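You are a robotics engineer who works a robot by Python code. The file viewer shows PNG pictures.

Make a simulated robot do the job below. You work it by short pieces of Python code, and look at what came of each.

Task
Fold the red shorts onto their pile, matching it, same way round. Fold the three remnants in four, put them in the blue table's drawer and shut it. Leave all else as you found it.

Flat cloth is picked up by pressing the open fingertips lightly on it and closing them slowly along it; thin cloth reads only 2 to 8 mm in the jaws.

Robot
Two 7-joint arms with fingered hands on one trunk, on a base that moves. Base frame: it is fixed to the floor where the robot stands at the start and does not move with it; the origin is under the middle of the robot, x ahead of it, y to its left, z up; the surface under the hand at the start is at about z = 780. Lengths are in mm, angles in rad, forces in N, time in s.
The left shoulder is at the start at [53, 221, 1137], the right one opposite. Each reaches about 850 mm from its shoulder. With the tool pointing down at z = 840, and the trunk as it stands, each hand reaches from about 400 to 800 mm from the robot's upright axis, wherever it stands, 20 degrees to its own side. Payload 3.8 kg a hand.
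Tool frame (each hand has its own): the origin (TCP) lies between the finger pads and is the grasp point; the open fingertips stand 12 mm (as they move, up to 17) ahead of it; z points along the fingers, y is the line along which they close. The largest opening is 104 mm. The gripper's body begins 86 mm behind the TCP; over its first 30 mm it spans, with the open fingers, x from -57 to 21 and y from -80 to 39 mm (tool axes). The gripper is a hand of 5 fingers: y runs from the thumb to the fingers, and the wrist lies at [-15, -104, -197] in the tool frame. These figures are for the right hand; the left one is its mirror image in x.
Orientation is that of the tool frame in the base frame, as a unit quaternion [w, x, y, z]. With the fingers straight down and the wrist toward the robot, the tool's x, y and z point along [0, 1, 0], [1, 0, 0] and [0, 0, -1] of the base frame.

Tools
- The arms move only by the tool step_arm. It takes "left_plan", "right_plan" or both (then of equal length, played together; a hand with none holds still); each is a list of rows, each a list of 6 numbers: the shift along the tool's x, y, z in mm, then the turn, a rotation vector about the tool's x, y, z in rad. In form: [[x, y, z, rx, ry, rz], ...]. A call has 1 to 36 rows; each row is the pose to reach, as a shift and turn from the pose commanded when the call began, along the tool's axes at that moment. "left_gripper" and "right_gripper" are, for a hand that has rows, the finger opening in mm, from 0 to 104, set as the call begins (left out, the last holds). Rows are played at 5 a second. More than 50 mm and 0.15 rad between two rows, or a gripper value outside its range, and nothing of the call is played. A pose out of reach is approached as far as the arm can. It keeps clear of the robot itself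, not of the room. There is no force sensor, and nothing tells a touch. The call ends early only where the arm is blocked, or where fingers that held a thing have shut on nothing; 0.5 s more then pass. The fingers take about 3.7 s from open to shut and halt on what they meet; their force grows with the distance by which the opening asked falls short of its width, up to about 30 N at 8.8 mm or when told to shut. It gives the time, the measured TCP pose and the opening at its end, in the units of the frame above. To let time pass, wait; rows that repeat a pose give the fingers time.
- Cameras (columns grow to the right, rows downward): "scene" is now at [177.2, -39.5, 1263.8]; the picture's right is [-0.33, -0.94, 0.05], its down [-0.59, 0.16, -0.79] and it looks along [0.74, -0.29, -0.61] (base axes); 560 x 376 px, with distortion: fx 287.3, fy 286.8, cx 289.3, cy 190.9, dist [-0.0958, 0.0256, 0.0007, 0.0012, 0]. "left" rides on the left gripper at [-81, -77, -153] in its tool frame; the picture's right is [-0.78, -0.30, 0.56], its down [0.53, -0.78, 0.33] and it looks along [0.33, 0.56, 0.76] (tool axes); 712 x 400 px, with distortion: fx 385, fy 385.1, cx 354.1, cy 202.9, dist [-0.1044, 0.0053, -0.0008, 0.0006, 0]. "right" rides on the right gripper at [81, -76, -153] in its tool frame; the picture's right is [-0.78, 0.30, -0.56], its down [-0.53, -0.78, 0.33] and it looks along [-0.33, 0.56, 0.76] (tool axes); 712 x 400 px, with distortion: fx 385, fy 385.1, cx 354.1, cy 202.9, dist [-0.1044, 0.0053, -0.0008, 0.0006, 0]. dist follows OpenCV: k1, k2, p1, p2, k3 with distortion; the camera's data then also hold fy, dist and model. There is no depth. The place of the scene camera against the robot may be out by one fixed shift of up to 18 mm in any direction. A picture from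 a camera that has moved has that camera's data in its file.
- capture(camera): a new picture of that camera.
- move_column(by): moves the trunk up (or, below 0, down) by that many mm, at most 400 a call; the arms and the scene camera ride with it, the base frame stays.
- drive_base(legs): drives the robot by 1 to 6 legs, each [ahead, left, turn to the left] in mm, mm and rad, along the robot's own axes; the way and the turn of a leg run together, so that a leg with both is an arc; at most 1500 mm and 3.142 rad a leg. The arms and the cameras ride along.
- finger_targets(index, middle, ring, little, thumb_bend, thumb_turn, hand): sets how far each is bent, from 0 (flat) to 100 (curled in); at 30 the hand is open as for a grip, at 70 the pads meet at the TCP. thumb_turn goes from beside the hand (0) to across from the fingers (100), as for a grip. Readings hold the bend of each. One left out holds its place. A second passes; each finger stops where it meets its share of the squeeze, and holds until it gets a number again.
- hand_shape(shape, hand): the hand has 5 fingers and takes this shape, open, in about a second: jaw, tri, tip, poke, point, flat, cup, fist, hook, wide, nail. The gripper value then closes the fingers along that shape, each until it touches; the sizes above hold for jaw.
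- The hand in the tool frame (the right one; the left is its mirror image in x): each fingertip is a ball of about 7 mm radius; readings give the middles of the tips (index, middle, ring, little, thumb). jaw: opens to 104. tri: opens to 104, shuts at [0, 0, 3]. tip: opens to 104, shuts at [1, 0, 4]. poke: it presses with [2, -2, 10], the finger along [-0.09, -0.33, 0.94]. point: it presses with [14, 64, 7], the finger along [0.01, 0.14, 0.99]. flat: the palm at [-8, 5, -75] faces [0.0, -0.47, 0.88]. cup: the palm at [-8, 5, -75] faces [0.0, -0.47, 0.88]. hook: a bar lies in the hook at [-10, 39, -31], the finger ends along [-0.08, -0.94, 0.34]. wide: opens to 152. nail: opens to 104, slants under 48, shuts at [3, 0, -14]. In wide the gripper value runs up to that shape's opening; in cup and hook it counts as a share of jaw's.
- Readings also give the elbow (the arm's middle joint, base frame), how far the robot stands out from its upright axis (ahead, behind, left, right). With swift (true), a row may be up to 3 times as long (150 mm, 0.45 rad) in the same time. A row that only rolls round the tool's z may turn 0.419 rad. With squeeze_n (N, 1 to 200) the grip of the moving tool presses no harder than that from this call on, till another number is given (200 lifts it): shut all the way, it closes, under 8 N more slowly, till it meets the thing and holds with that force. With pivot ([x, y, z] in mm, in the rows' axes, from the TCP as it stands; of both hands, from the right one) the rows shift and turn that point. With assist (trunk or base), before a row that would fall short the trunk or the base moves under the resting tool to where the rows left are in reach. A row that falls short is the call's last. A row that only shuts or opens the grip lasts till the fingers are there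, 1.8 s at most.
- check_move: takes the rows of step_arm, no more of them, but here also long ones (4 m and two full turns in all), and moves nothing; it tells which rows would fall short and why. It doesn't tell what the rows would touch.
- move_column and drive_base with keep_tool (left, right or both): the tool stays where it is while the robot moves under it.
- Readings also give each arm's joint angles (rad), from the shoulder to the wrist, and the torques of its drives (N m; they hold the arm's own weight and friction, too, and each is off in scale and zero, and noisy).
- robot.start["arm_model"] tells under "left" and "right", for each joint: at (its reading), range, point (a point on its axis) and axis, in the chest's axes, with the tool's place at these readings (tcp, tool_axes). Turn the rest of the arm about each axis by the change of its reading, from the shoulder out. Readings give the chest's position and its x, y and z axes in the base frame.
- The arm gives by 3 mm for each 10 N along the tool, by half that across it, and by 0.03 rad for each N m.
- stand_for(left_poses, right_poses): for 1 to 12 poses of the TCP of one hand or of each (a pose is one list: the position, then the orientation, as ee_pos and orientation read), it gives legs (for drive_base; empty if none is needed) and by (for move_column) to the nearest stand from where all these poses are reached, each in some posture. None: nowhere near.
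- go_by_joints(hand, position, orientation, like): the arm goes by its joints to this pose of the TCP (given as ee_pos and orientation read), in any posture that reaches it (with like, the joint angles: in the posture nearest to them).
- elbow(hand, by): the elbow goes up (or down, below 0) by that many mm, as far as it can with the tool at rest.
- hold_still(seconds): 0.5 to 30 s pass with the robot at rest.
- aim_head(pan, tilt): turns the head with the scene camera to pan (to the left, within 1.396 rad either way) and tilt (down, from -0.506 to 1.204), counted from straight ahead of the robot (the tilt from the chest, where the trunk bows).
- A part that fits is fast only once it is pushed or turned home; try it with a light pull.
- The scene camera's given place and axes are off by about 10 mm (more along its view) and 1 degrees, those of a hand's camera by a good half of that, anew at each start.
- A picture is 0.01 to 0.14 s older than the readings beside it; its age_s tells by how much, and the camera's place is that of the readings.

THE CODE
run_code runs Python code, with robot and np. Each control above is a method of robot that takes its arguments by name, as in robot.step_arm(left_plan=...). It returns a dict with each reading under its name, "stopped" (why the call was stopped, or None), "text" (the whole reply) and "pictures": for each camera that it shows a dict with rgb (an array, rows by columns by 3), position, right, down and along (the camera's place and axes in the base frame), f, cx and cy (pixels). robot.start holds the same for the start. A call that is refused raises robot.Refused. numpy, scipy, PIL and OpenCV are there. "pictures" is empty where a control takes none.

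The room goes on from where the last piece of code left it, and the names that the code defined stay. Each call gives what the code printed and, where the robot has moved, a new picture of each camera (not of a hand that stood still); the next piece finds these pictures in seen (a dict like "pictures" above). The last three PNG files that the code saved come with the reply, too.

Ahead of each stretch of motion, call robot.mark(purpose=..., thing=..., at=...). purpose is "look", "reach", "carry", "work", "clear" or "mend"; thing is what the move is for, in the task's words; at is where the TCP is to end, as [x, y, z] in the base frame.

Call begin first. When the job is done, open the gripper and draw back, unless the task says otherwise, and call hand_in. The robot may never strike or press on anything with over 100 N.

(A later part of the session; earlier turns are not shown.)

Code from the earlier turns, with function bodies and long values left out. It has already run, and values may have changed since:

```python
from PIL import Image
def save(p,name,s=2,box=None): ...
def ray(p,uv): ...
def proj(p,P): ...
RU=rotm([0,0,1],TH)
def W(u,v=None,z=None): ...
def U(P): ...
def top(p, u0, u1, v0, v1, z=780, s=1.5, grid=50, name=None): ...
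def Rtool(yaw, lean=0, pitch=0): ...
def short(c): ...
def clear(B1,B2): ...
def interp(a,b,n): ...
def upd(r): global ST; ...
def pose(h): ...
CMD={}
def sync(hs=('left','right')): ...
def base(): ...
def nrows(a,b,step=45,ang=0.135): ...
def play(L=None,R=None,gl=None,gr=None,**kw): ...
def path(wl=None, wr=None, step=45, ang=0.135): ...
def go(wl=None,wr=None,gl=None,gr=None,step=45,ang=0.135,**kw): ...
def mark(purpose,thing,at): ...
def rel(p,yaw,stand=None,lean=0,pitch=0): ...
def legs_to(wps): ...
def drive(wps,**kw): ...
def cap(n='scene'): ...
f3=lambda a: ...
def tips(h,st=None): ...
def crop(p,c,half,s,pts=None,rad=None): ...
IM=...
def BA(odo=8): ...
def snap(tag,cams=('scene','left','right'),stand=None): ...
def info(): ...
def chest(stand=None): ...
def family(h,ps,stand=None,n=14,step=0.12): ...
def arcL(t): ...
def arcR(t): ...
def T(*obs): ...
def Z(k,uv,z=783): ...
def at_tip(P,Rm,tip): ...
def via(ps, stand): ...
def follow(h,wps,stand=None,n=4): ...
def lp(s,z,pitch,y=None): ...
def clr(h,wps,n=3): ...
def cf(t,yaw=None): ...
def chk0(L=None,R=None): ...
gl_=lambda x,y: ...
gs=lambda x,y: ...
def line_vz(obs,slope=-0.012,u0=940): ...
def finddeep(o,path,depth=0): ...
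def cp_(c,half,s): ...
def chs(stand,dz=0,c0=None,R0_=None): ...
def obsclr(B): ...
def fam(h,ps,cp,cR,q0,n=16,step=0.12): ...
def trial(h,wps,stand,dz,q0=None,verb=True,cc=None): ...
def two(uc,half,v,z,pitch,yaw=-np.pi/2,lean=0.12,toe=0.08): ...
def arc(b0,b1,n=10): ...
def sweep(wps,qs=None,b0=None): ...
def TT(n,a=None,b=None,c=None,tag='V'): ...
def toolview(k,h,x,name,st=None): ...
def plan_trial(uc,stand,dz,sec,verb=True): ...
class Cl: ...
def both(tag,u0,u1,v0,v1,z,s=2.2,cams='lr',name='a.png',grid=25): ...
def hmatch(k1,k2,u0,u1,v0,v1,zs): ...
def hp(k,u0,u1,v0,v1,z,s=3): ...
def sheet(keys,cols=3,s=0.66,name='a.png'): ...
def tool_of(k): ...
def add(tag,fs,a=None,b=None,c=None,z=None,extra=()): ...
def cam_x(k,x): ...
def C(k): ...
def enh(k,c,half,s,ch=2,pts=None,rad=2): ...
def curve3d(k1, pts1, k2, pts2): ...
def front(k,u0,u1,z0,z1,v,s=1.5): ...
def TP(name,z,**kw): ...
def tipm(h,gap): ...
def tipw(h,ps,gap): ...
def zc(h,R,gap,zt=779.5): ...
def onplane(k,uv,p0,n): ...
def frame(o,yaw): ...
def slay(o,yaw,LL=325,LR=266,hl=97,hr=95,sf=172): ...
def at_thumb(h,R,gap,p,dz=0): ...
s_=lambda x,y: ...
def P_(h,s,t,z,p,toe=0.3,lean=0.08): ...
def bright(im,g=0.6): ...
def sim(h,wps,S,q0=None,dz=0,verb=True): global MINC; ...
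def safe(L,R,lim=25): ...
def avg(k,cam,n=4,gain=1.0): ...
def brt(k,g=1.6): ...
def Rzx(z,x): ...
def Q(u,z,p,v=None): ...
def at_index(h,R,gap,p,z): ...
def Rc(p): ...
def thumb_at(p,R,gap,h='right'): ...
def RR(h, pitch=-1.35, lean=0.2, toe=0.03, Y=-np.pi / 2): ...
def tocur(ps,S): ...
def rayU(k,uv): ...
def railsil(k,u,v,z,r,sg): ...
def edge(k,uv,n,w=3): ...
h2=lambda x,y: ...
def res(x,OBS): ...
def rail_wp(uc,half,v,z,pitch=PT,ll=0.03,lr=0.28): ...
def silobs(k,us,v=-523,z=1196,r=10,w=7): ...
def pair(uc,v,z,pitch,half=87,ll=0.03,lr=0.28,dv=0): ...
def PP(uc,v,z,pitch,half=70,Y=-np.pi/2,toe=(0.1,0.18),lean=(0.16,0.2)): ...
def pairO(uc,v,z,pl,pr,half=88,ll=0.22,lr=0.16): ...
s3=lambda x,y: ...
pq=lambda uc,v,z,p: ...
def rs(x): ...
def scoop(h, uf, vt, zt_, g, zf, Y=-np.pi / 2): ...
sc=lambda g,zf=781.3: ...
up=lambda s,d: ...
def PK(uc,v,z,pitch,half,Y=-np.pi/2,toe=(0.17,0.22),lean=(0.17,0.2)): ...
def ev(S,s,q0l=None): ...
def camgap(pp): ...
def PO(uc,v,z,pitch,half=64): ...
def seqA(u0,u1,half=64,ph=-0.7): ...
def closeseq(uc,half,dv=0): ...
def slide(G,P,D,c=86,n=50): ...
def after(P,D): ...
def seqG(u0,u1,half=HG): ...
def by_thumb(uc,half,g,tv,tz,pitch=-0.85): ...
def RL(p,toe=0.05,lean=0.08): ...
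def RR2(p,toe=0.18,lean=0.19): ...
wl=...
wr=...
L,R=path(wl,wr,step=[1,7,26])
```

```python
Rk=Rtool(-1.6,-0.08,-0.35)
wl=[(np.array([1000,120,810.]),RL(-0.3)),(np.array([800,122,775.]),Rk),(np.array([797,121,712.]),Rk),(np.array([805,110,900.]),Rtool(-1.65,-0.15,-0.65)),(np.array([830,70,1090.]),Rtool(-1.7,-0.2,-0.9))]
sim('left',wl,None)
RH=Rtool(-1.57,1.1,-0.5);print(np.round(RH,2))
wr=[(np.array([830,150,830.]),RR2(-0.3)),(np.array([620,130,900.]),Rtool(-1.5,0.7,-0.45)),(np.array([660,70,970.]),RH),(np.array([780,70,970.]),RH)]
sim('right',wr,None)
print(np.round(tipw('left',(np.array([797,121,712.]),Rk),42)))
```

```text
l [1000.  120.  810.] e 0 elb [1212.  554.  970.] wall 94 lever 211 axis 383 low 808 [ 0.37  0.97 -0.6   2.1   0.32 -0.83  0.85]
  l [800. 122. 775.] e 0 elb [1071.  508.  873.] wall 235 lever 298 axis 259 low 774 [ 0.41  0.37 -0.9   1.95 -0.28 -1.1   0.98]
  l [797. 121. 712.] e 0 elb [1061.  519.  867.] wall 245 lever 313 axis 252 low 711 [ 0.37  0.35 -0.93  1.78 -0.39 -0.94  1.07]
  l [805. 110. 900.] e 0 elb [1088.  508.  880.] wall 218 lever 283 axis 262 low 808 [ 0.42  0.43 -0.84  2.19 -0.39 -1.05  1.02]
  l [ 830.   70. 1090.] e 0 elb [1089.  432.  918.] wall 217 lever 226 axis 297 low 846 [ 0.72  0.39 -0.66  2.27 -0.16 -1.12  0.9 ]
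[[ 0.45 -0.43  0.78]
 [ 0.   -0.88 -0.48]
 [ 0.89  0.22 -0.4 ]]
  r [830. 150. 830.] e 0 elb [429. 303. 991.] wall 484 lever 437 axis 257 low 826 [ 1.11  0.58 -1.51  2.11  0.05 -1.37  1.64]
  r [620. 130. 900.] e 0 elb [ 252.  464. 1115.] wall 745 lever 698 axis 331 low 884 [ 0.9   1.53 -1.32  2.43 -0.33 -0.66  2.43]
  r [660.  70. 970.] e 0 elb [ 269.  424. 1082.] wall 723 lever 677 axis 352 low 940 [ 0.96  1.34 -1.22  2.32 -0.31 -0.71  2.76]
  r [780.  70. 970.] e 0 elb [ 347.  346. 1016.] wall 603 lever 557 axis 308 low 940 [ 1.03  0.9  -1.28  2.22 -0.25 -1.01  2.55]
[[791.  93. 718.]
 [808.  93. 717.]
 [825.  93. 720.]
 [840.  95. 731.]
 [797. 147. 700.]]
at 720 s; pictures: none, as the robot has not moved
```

```python
mark('mend','purple remnant',[797,121,712])
wl=[(np.array([1010,120,805.]),RL(-0.3)),(np.array([830,122,790.]),Rk),(np.array([800,122,750.]),Rk)]
wr=[(np.array([830,150,830.]),RR2(-0.3)),(np.array([630,120,890.]),Rtool(-1.5,0.65,-0.45)),(np.array([620,100,920.]),Rtool(-1.5,0.85,-0.5))]
L,R=path(wl,wr,step=[42,42,25]);safe(L,R);print(min(camgap((a,b))[1] for a,b in zip(L,R)))
play(L,R,gl=42,gr=60)
snap('t7');save(brt('lt7',1.8),'a.png',1.5);save(brt('rt7',1.6),'b.png',1.5)
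```

```text
left wall,lever,err [ 58. 127.   0.]
60
left at [800.  123.1 750.4] err [0.  1.1 0.4] rot 0.005 gap 41.9 elbow [1072.  514.  871.]
right at [619.5 100.2 919.7] err [-0.5  0.2 -0.3] rot 0.004 gap 58.2 elbow [ 254.  458. 1108.]
at 724 s; pictures: scene, right, left, a.png, b.png
```

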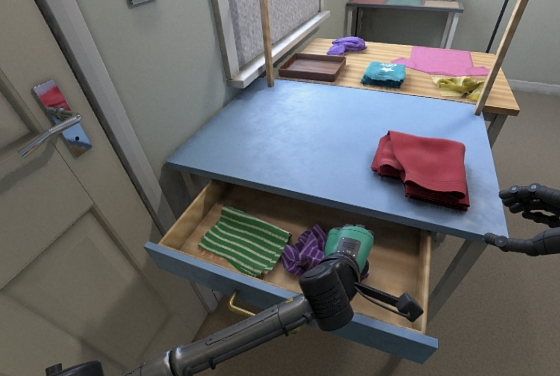

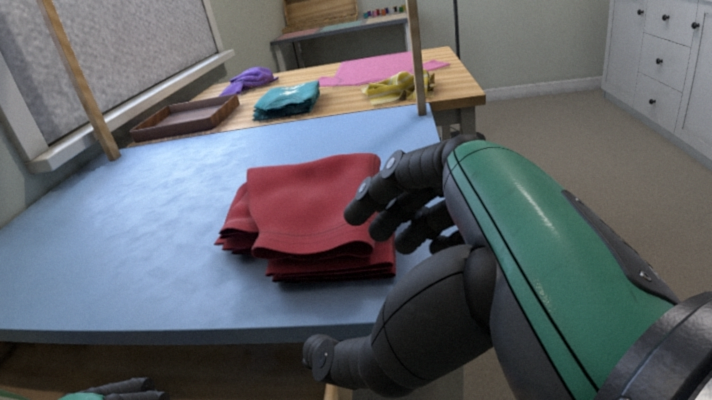

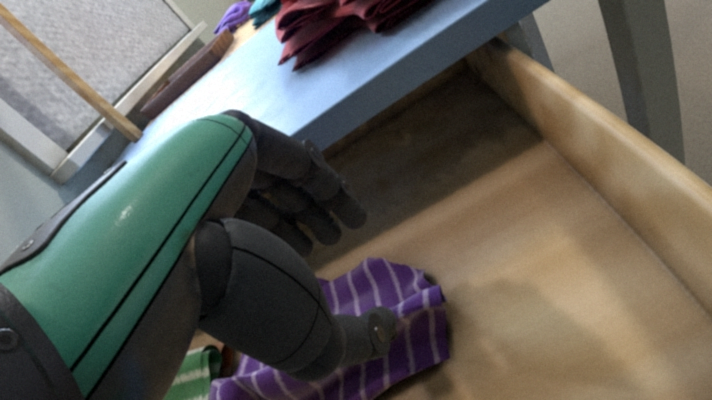

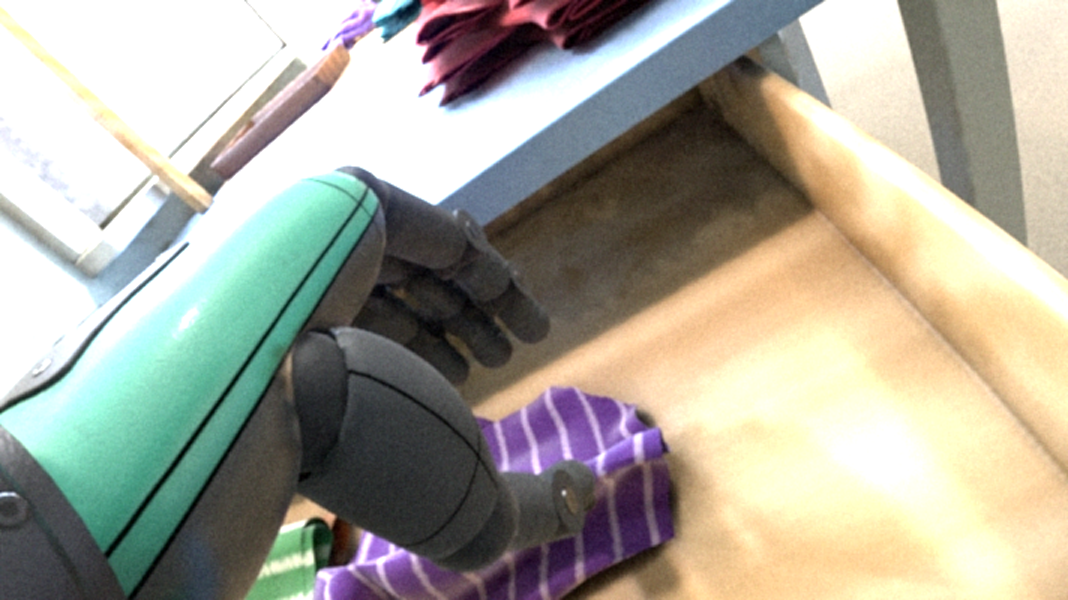

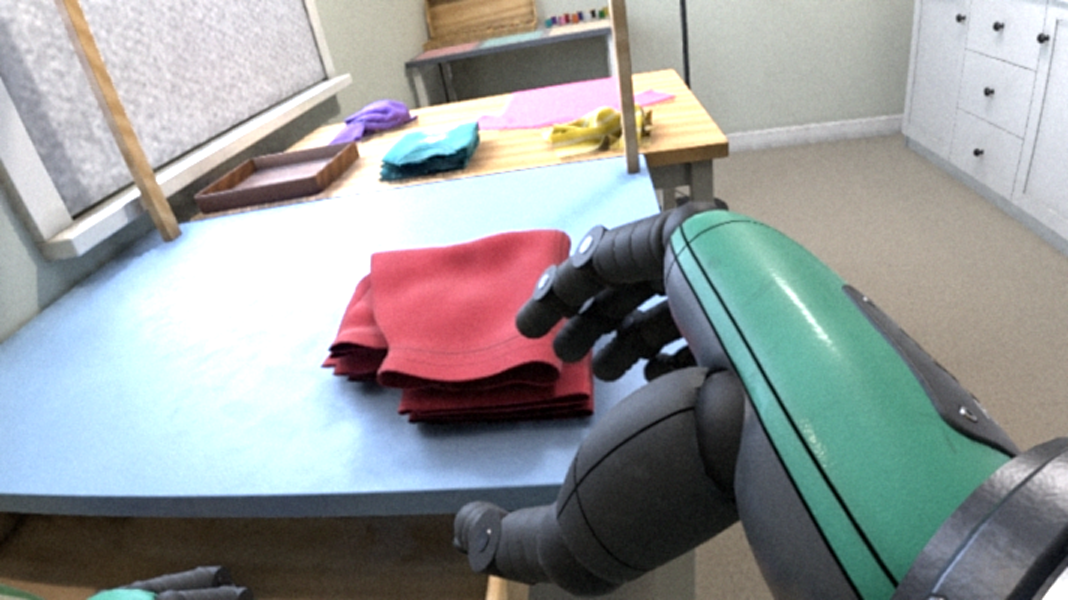

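```python
print(T(('lt7',(441,292)),('rr6',(306,350))),Z('lt7',(441,292),716),Z('lt7',(448,357),686))
Rm=CMD['left'][1]
L,_=path([(np.array([800,122,713.]),Rm)],None,step=13);play(L,None,gl=42)
play([(np.array([800,122,713.-0.4*i]),Rm) for i in range(9)],None,gl=0,squeeze_n=14);info()
L,_=path([(np.array([802,120,740.]),Rm),(np.array([805,112,830.]),Rtool(-1.63,-0.12,-0.55))],None,step=[14,25]);safe(L,None);play(L,None)
snap('t8');save(brt('lt8',1.8),'a.png',1.5);save(brt('st8',1.5),'b.png',2)
```

```text
(array([780.4, 116.5, 695.8]), [0.4, 0.4]) [[775.7 132.5 716. ]] [[791.2 148.3 686. ]]
left at [799.7 122.8 713.5] err [-0.3  0.8  0.5] rot 0.005 gap 41.9 elbow [1065.  521.  867.]
left at [800.  122.3 711.2] err [0.  0.3 1.4] rot 0.005 gap 0.0 elbow [1065.  522.  867.]
left tq [8.74, -1.3, 4.08, 6.18, -0.95, 0.58, 0.06] bend [69.0, 71.0, 72.0, 72.0, 70.0, 100.0] tipz [702.  700.1 702.3 712.3 698.3]
right tq [7.43, 7.37, 6.36, 2.91, -0.77, -0.19, -0.03] bend [47.0, 47.0, 47.0, 47.0, 49.0, 100.0] tipz [926.6 913.7 903.5 899.8 898.9]
left wall,lever,err [222. 294.   0.]
left at [805.1 113.1 831.1] err [0.1 1.1 1.1] rot 0.004 gap 0.0 elbow [1087.  518.  877.]
at 732 s; pictures: scene, left, a.png, b.png
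```

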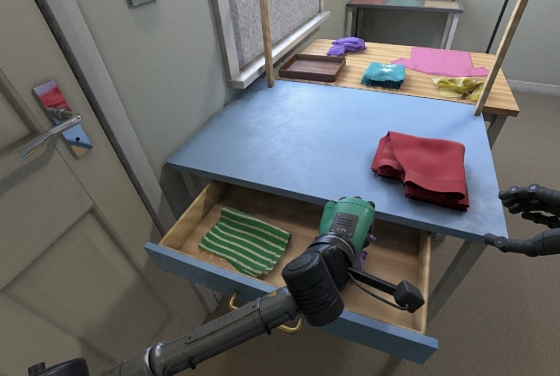

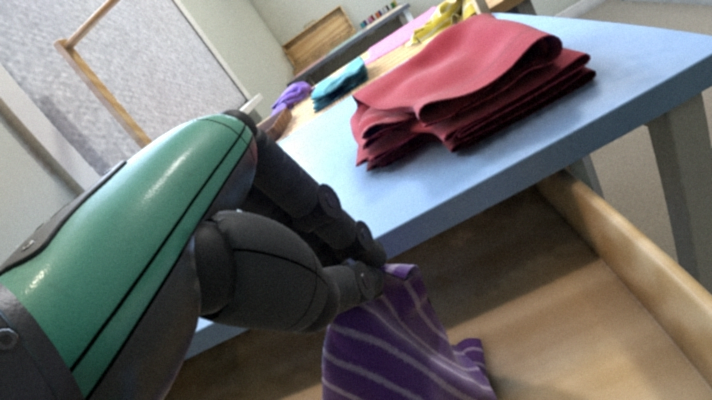

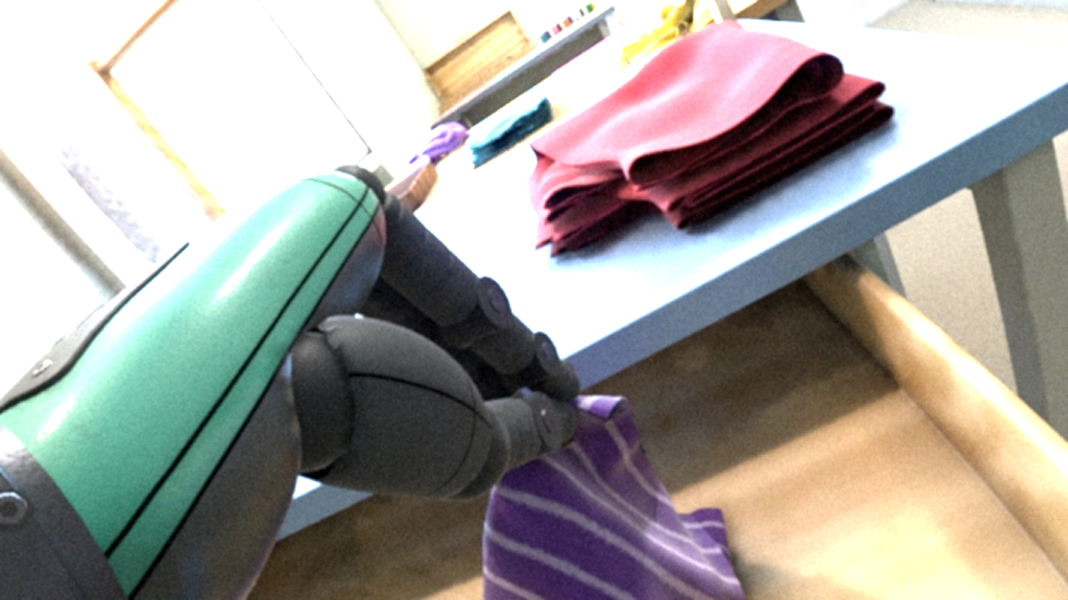

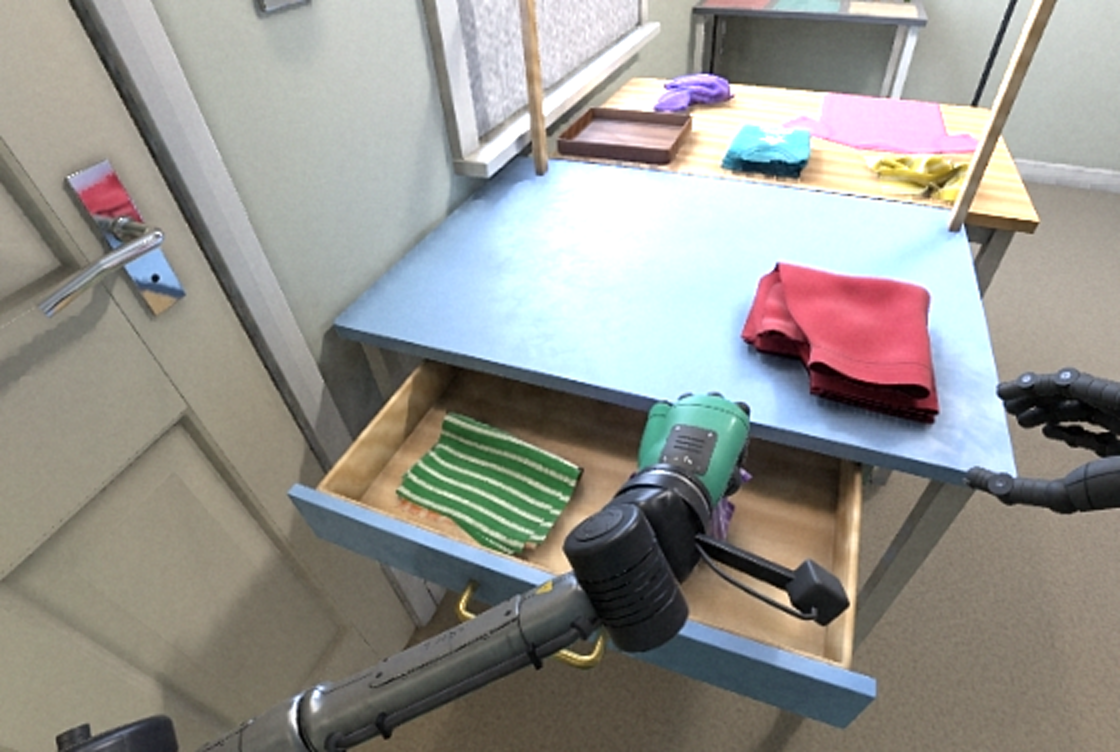

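```python
wl=[(np.array([815,100,960.]),Rtool(-1.66,-0.16,-0.75)),(np.array([840,75,1080.]),Rtool(-1.7,-0.2,-0.9))]
L,_=path(wl,None,step=35);safe(L,None);play(L,None)
snap('t9');save(brt('st9',1.5),'a.png',2);save(brt('rt9',1.5),'b.png',1.5);save(brt('lt9',1.5),'c.png',1.5)
```

```text
left wall,lever,err [203. 222.   0.]
left at [ 840.7   75.1 1080.8] err [0.7 0.1 0.8] rot 0.003 gap 0.0 elbow [1102.  444.  917.]
at 734 s; pictures: scene, left, a.png, b.png, c.png
```

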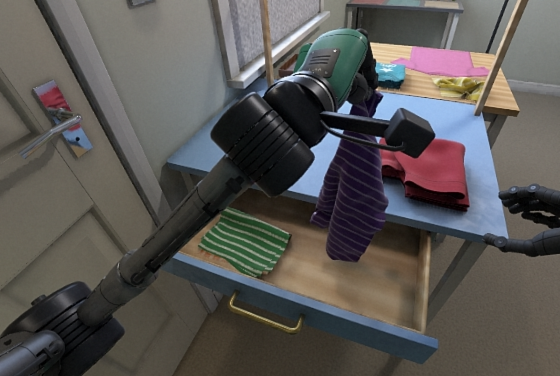

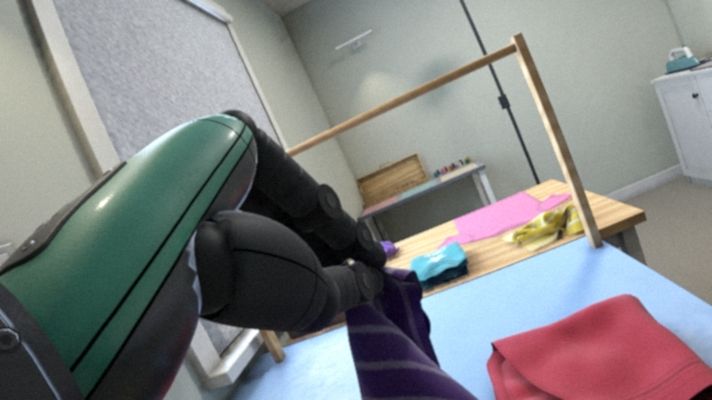

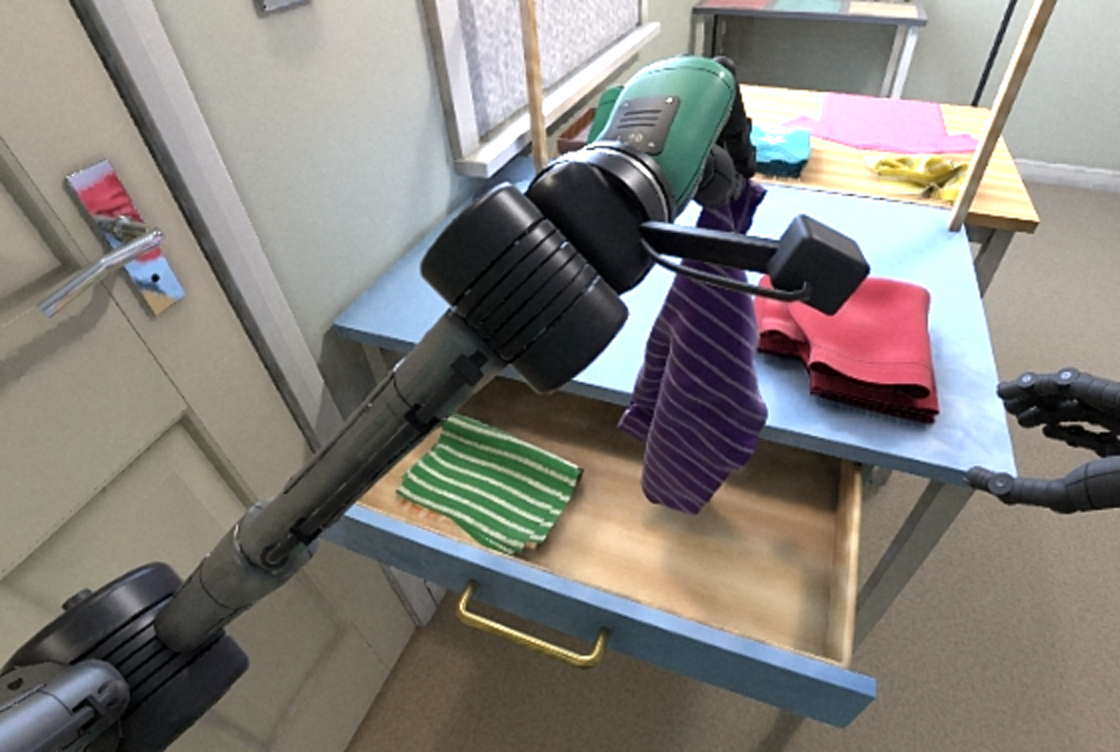

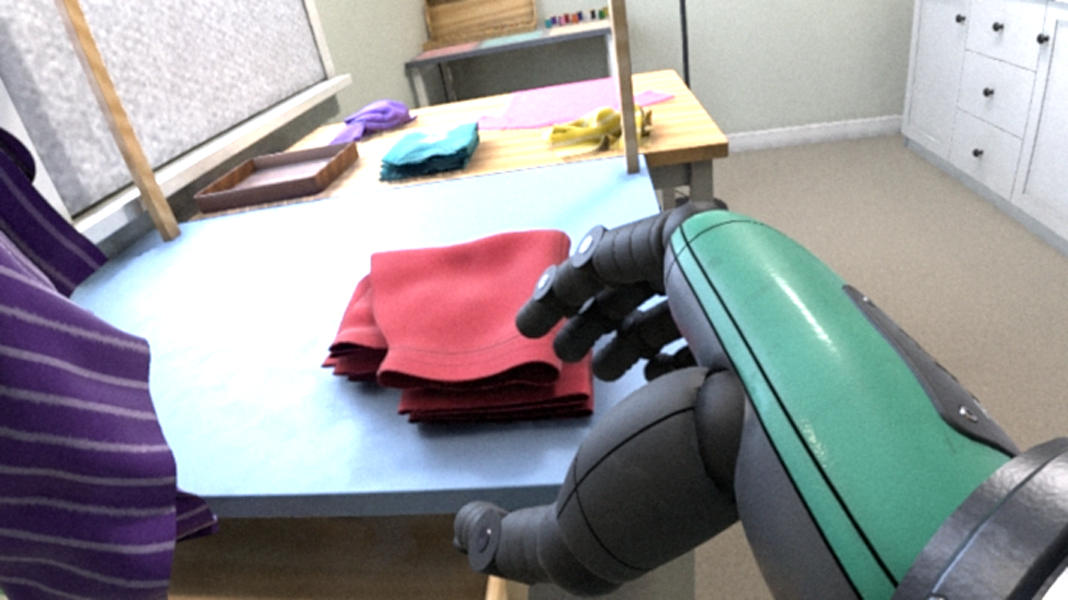

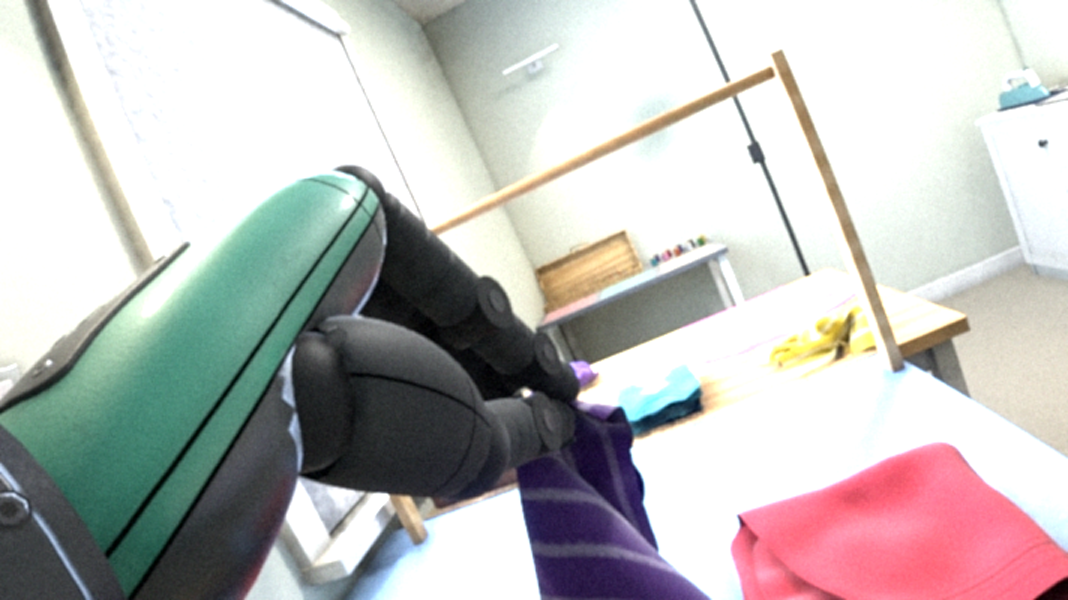

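```python
Image.fromarray(enh('st9',(355,175),(65,100),5)).save('a.png')
Image.fromarray(enh('rt9',(100,240),(100,160),3)).save('b.png')
for k,uv in[('rt9',(100,228)),('rt9',(71,172)),('rt9',(118,308)),('rt9',(145,350))]:
    p=C(k);d=RU.T@ray(p,uv)[0];o=U(p['position'])
    pts=np.array([o+t*d for t in(200,240,280,320,360,400)])
    print(uv);print(np.round(pts).tolist());print(np.round(proj(C('st9'),W(pts))).tolist())
```

```text
(100, 228)
[[723.0, 115.0, 972.0], [751.0, 90.0, 957.0], [778.0, 65.0, 942.0], [805.0, 39.0, 927.0], [832.0, 14.0, 912.0], [860.0, -11.0, 897.0]]
[[438.0, 183.0], [416.0, 176.0], [397.0, 170.0], [380.0, 164.0], [366.0, 160.0], [353.0, 156.0]]
(71, 172)
[[729.0, 108.0, 998.0], [757.0, 82.0, 988.0], [786.0, 55.0, 978.0], [814.0, 29.0, 968.0], [842.0, 3.0, 959.0], [871.0, -24.0, 949.0]]
[[440.0, 165.0], [417.0, 155.0], [397.0, 147.0], [380.0, 140.0], [365.0, 134.0], [351.0, 128.0]]
(118, 308)
[[719.0, 134.0, 940.0], [745.0, 112.0, 919.0], [772.0, 91.0, 898.0], [798.0, 70.0, 877.0], [824.0, 48.0, 856.0], [851.0, 27.0, 835.0]]
[[435.0, 209.0], [413.0, 204.0], [394.0, 200.0], [377.0, 197.0], [363.0, 194.0], [350.0, 192.0]]
(145, 350)
[[709.0, 143.0, 922.0], [734.0, 123.0, 897.0], [758.0, 103.0, 873.0], [783.0, 84.0, 848.0], [807.0, 64.0, 823.0], [832.0, 44.0, 798.0]]
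[[437.0, 223.0], [416.0, 220.0], [398.0, 218.0], [382.0, 216.0], [368.0, 214.0], [356.0, 212.0]]
at 734 s; pictures: a.png, b.png
```

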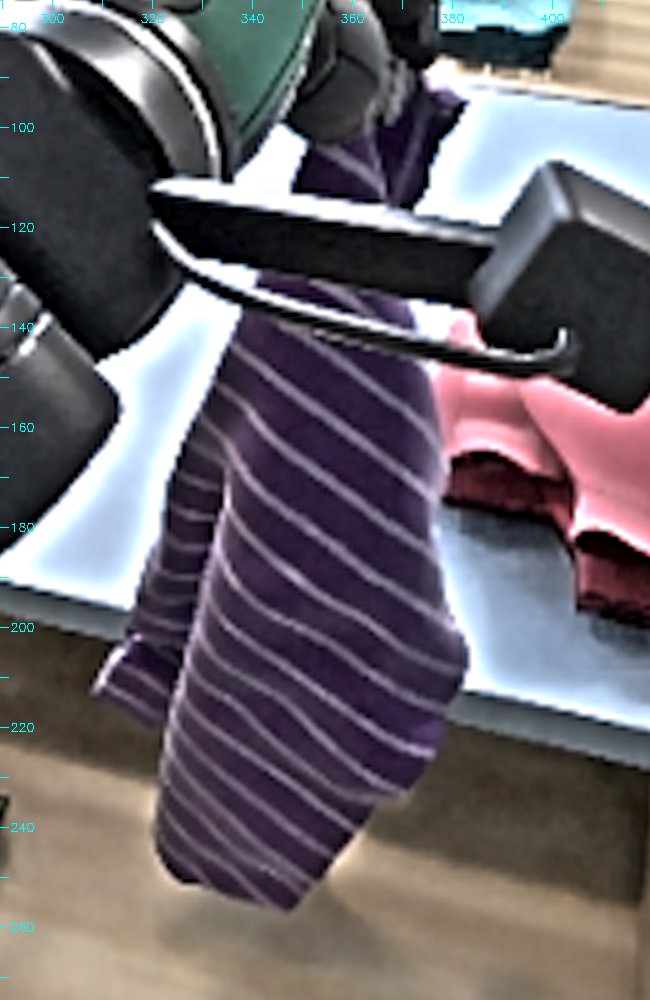

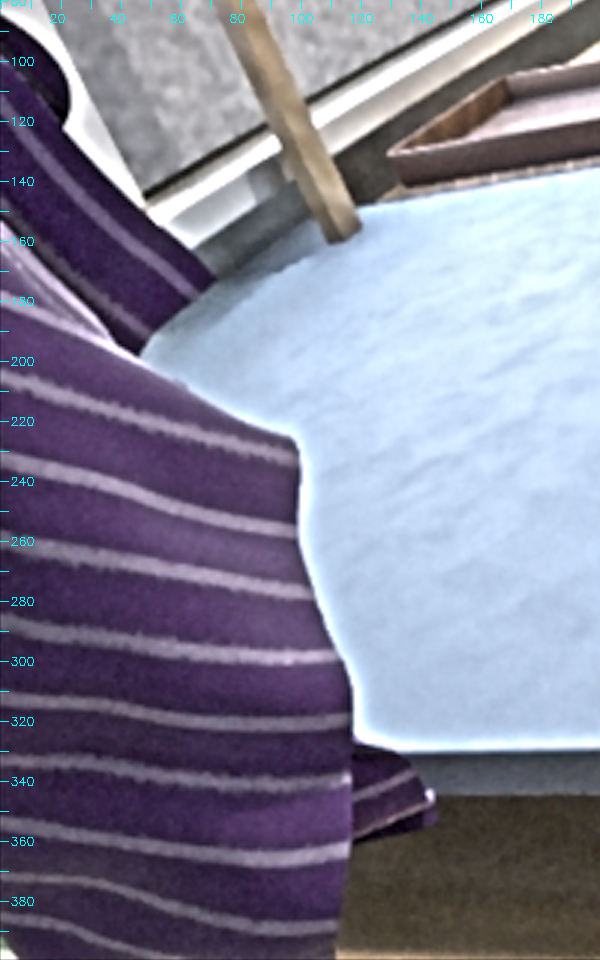

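```python
wl=[(np.array([890,75,1080.]),Rtool(-2.6,-0.2,-0.85))]
wr=[(np.array([710,75,960.]),Rtool(-1.5,1.0,-0.3))]
sim('left',wl,None);sim('right',wr,None)
L,R=path(wl,wr,step=30,ang=0.11);safe(L,R);play(L,R)
snap('u0');save(brt('su0',1.5),'a.png',2);save(brt('ru0',1.6),'b.png',1.5);save(brt('lu0',1.5),'c.png',1.5)
```

```text
l [ 890.   75. 1080.] e 0 elb [1212.  455. 1028.] wall 94 lever 135 axis 420 low 956 [ 1.    0.91 -0.68  1.78  2.18 -0.69 -0.7 ]
  r [710.  75. 960.] e 0 elb [ 283.  398. 1078.] wall 669 lever 631 axis 374 low 932 [ 1.1   1.25 -1.26  2.23  0.15 -0.51  2.29]
left wall,lever,err [ 75. 137.   0.]
left at [ 890.3   75.9 1080.3] err [0.3 0.9 0.3] rot 0.003 gap 0.0 elbow [1210.  456. 1024.]
right at [709.8  75.5 960.2] err [-0.2  0.5  0.2] rot 0.006 gap 58.2 elbow [ 283.  397. 1079.]
at 740 s; pictures: scene, right, left, a.png, b.png, c.png
```

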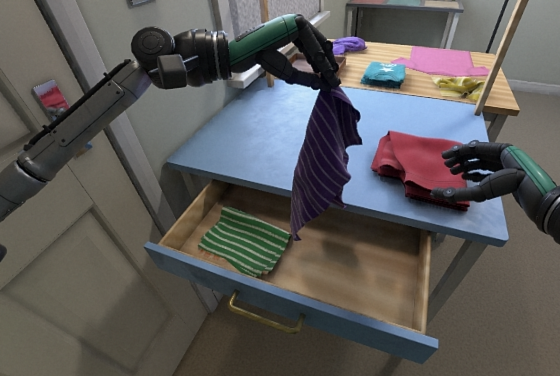

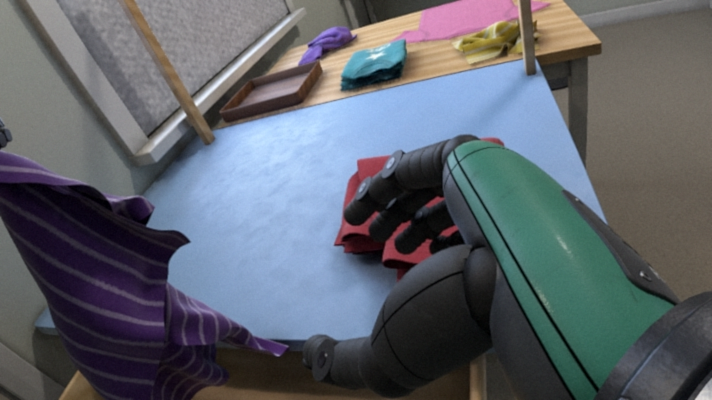

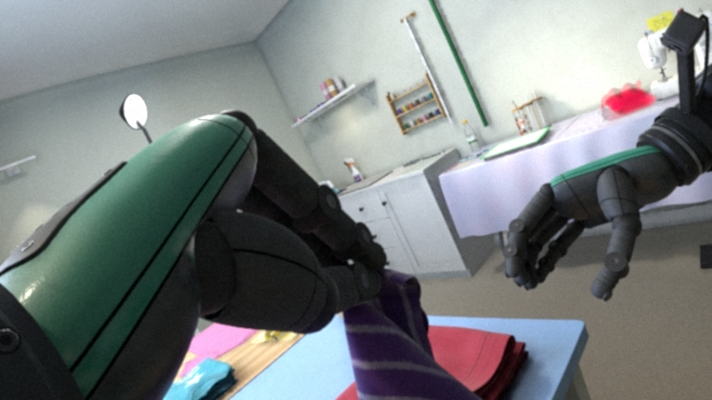

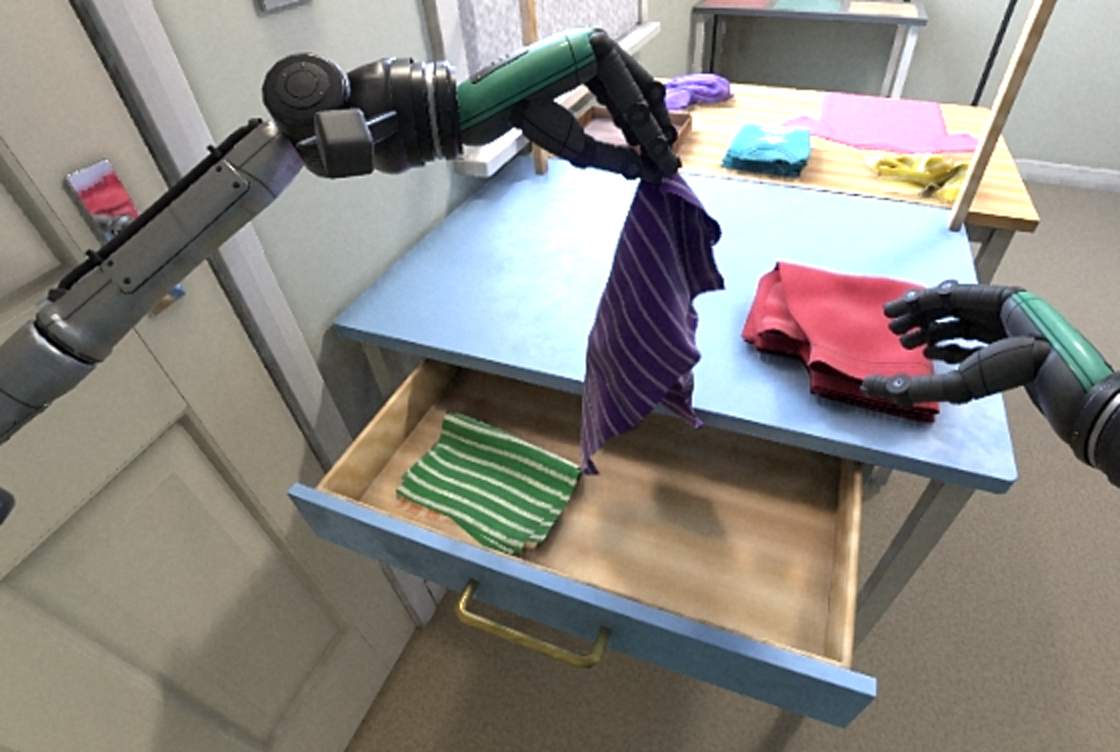

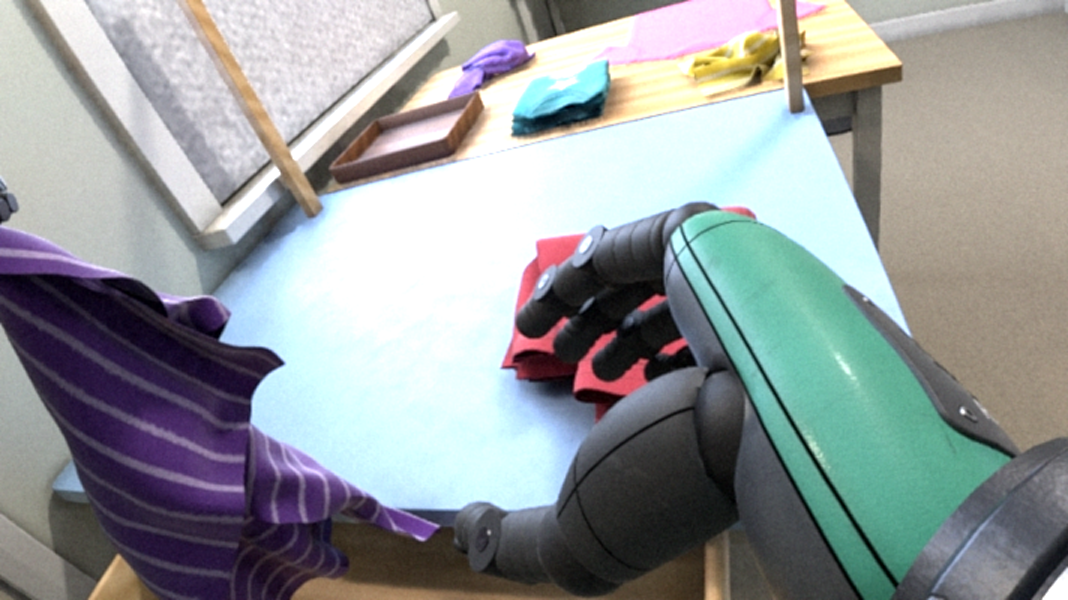

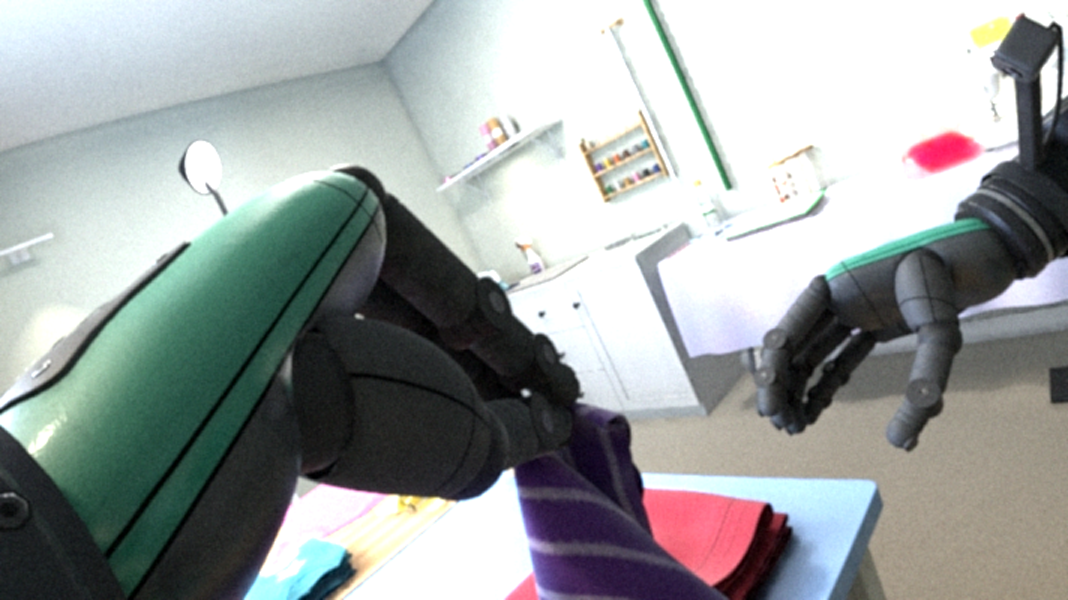

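```python
Image.fromarray(enh('su0',(335,160),(55,85),6)).save('a.png')
Image.fromarray(enh('ru0',(150,265),(150,125),4)).save('b.png')
print('corner',T(('ru0',(190,241)),('su0',(362,144))))
print('upper lump',T(('ru0',(154,208)),('su0',(360,116))))
print('low',T(('ru0',(290,349)),('su0',(351,213))))
```

```text
corner (array([841.9,  31.7, 956.6]), [1.1, 1.1])
upper lump (array([851.8,  26.8, 996.4]), [7.3, 7.3])
low (array([846.2,  20.5, 777.5]), [8.5, 8.5])
at 740 s; pictures: a.png, b.png
```

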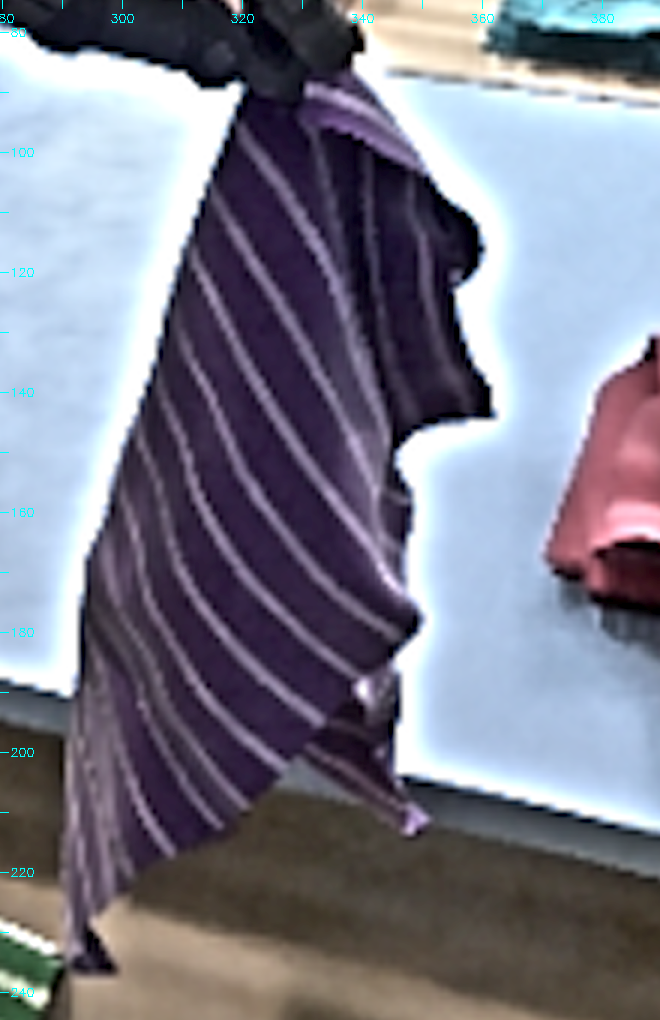

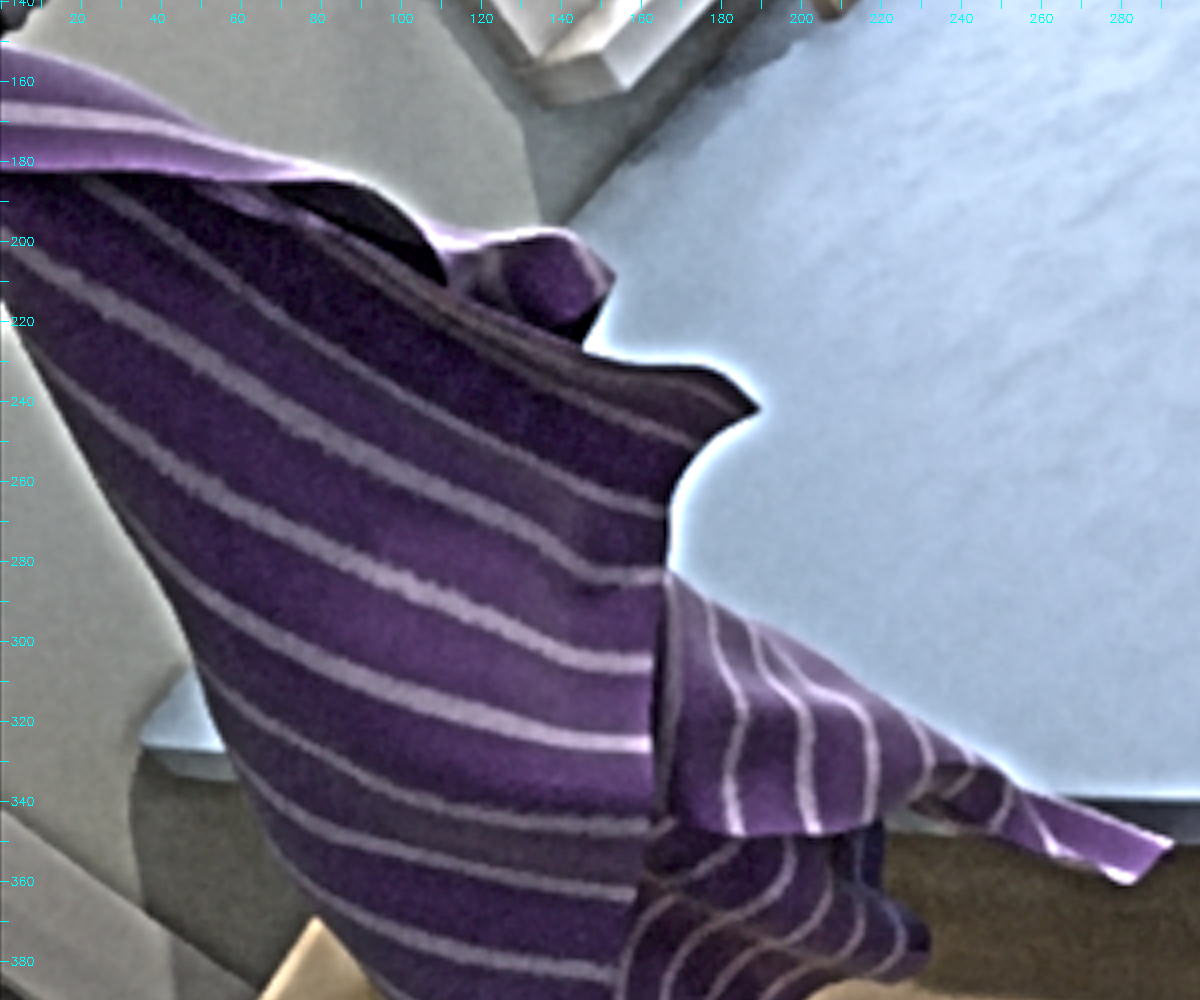

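```python
Image.fromarray(enh('su0',(350,130),(22,32),16)).save('a.png')
def epi(k1,uv,k2,ts):
    p=C(k1);d=RU.T@ray(p,uv)[0];o=U(p['position']);pts=np.array([o+t*d for t in ts])
    for a,b in zip(np.round(pts).tolist(),np.round(proj(C(k2),W(pts)),1).tolist()): print('  ',a,b)
for uv in[(174,251),(166,267),(166,284),(175,232),(146,227),(140,243),(110,213),(154,208),(85,185)]:
    print(uv);epi('ru0',uv,'su0',(260,280,300,320,340))
```

```text
(174, 251)
   [826.0, 58.0, 974.0] [370.7, 145.0]
   [840.0, 48.0, 965.0] [362.0, 144.7]
   [855.0, 38.0, 956.0] [353.9, 144.5]
   [869.0, 27.0, 946.0] [346.3, 144.3]
   [884.0, 17.0, 937.0] [339.2, 144.1]
(166, 267)
   [829.0, 67.0, 970.0] [367.1, 149.9]
   [844.0, 58.0, 961.0] [358.2, 149.9]
   [859.0, 48.0, 951.0] [349.9, 149.8]
   [874.0, 39.0, 941.0] [342.1, 149.8]
   [888.0, 29.0, 932.0] [334.9, 149.8]
(166, 284)
   [830.0, 75.0, 963.0] [365.5, 156.2]
   [844.0, 66.0, 953.0] [356.6, 156.4]
   [859.0, 57.0, 943.0] [348.2, 156.6]
   [874.0, 48.0, 933.0] [340.4, 156.7]
   [889.0, 39.0, 923.0] [333.1, 156.9]
(175, 232)
   [825.0, 49.0, 982.0] [373.0, 138.0]
   [839.0, 39.0, 974.0] [364.4, 137.5]
   [853.0, 28.0, 965.0] [356.4, 137.0]
   [868.0, 17.0, 956.0] [348.9, 136.6]
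   [882.0, 6.0, 947.0] [341.9, 136.2]
(146, 227)
   [836.0, 56.0, 994.0] [366.5, 132.5]
   [851.0, 45.0, 986.0] [357.4, 131.8]
   [866.0, 35.0, 978.0] [349.0, 131.1]
   [881.0, 24.0, 971.0] [341.1, 130.5]
   [896.0, 14.0, 963.0] [333.7, 129.9]
(140, 243)
   [839.0, 64.0, 989.0] [363.2, 137.7]
   [854.0, 54.0, 981.0] [354.0, 137.2]
   [869.0, 44.0, 973.0] [345.4, 136.7]
   [885.0, 35.0, 964.0] [337.4, 136.3]
   [900.0, 25.0, 956.0] [329.9, 135.9]
(110, 213)
   [847.0, 60.0, 1012.0] [359.9, 122.9]
   [863.0, 50.0, 1005.0] [350.4, 121.8]
   [879.0, 40.0, 999.0] [341.4, 120.7]
   [895.0, 30.0, 992.0] [333.0, 119.8]
   [911.0, 20.0, 986.0] [325.1, 118.9]
(154, 208)
   [831.0, 45.0, 1000.0] [370.7, 126.4]
   [846.0, 34.0, 993.0] [361.9, 125.4]
   [861.0, 23.0, 985.0] [353.7, 124.5]
   [876.0, 12.0, 978.0] [346.0, 123.7]
   [891.0, 1.0, 970.0] [338.8, 122.9]
(85, 185)
   [852.0, 58.0, 1032.0] [358.3, 109.5]
   [869.0, 47.0, 1027.0] [348.4, 107.8]
   [885.0, 37.0, 1022.0] [339.1, 106.3]
   [902.0, 27.0, 1017.0] [330.5, 104.8]
   [918.0, 17.0, 1012.0] [322.3, 103.4]
at 740 s; pictures: a.png
```

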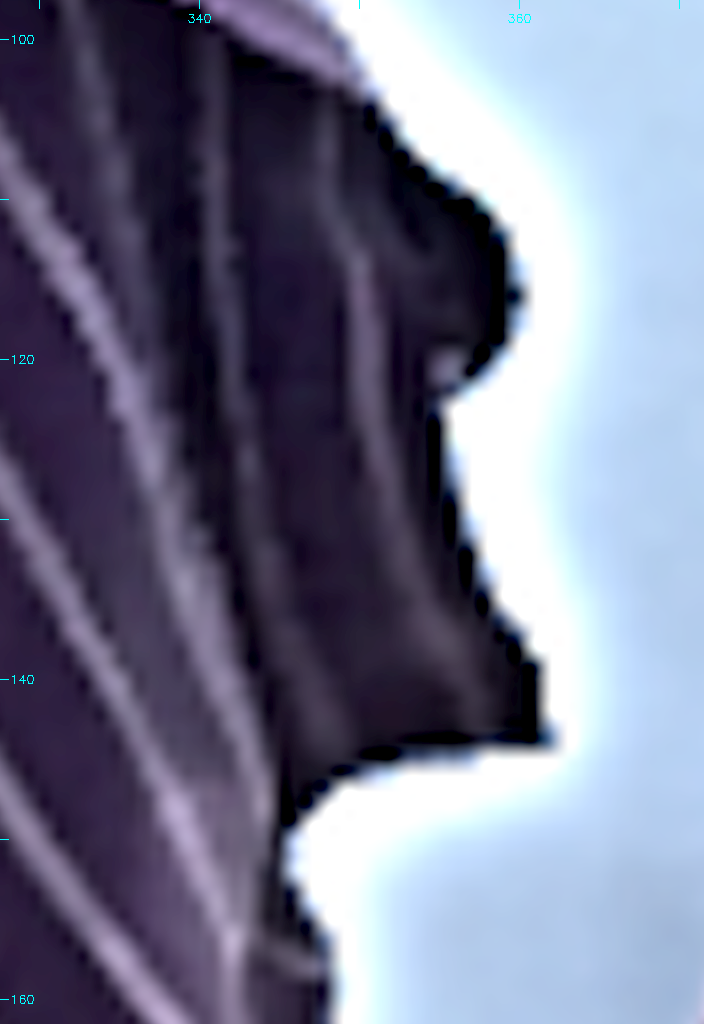

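```python
RHs=Rtool(-1.55,1.28,-0.12);print(np.round(RHs,2))
mark('mend','purple remnant',[862,36,964])
wr=[(np.array([818,40,972.]),RHs)]
sim('right',wr+[(np.array([862,36,964.]),RHs)],None)
_,R=path(None,wr,step=28);assert chk0(None,R)=='OK';play(None,R,gr=38)
snap('u1');Image.fromarray(enh('ru1',(280,250),(170,130),3)).save('a.png');Image.fromarray(enh('su1',(365,140),(50,45),10)).save('b.png')
print(np.round(U(tips('right'))))
```

```text
[[ 0.29 -0.09  0.95]
 [ 0.01 -0.99 -0.1 ]
 [ 0.96  0.03 -0.28]]
  r [818.  40. 972.] e 0 elb [ 353.  331. 1029.] wall 558 lever 531 axis 404 low 933 [ 1.12  0.88 -1.26  1.93  0.15 -0.36  2.42]
  r [862.  36. 964.] e 0 elb [ 388.  313. 1012.] wall 514 lever 491 axis 394 low 925 [ 1.11  0.73 -1.26  1.85  0.1  -0.42  2.42]
right at [817.5  39.8 971.6] err [-0.5 -0.2 -0.4] rot 0.006 gap 39.4 elbow [ 352.  331. 1030.]
[[820.  14. 978.]
 [816.  13. 961.]
 [807.  13. 947.]
 [790.  14. 935.]
 [822.  66. 970.]]
at 742 s; pictures: scene, right, a.png, b.png
```

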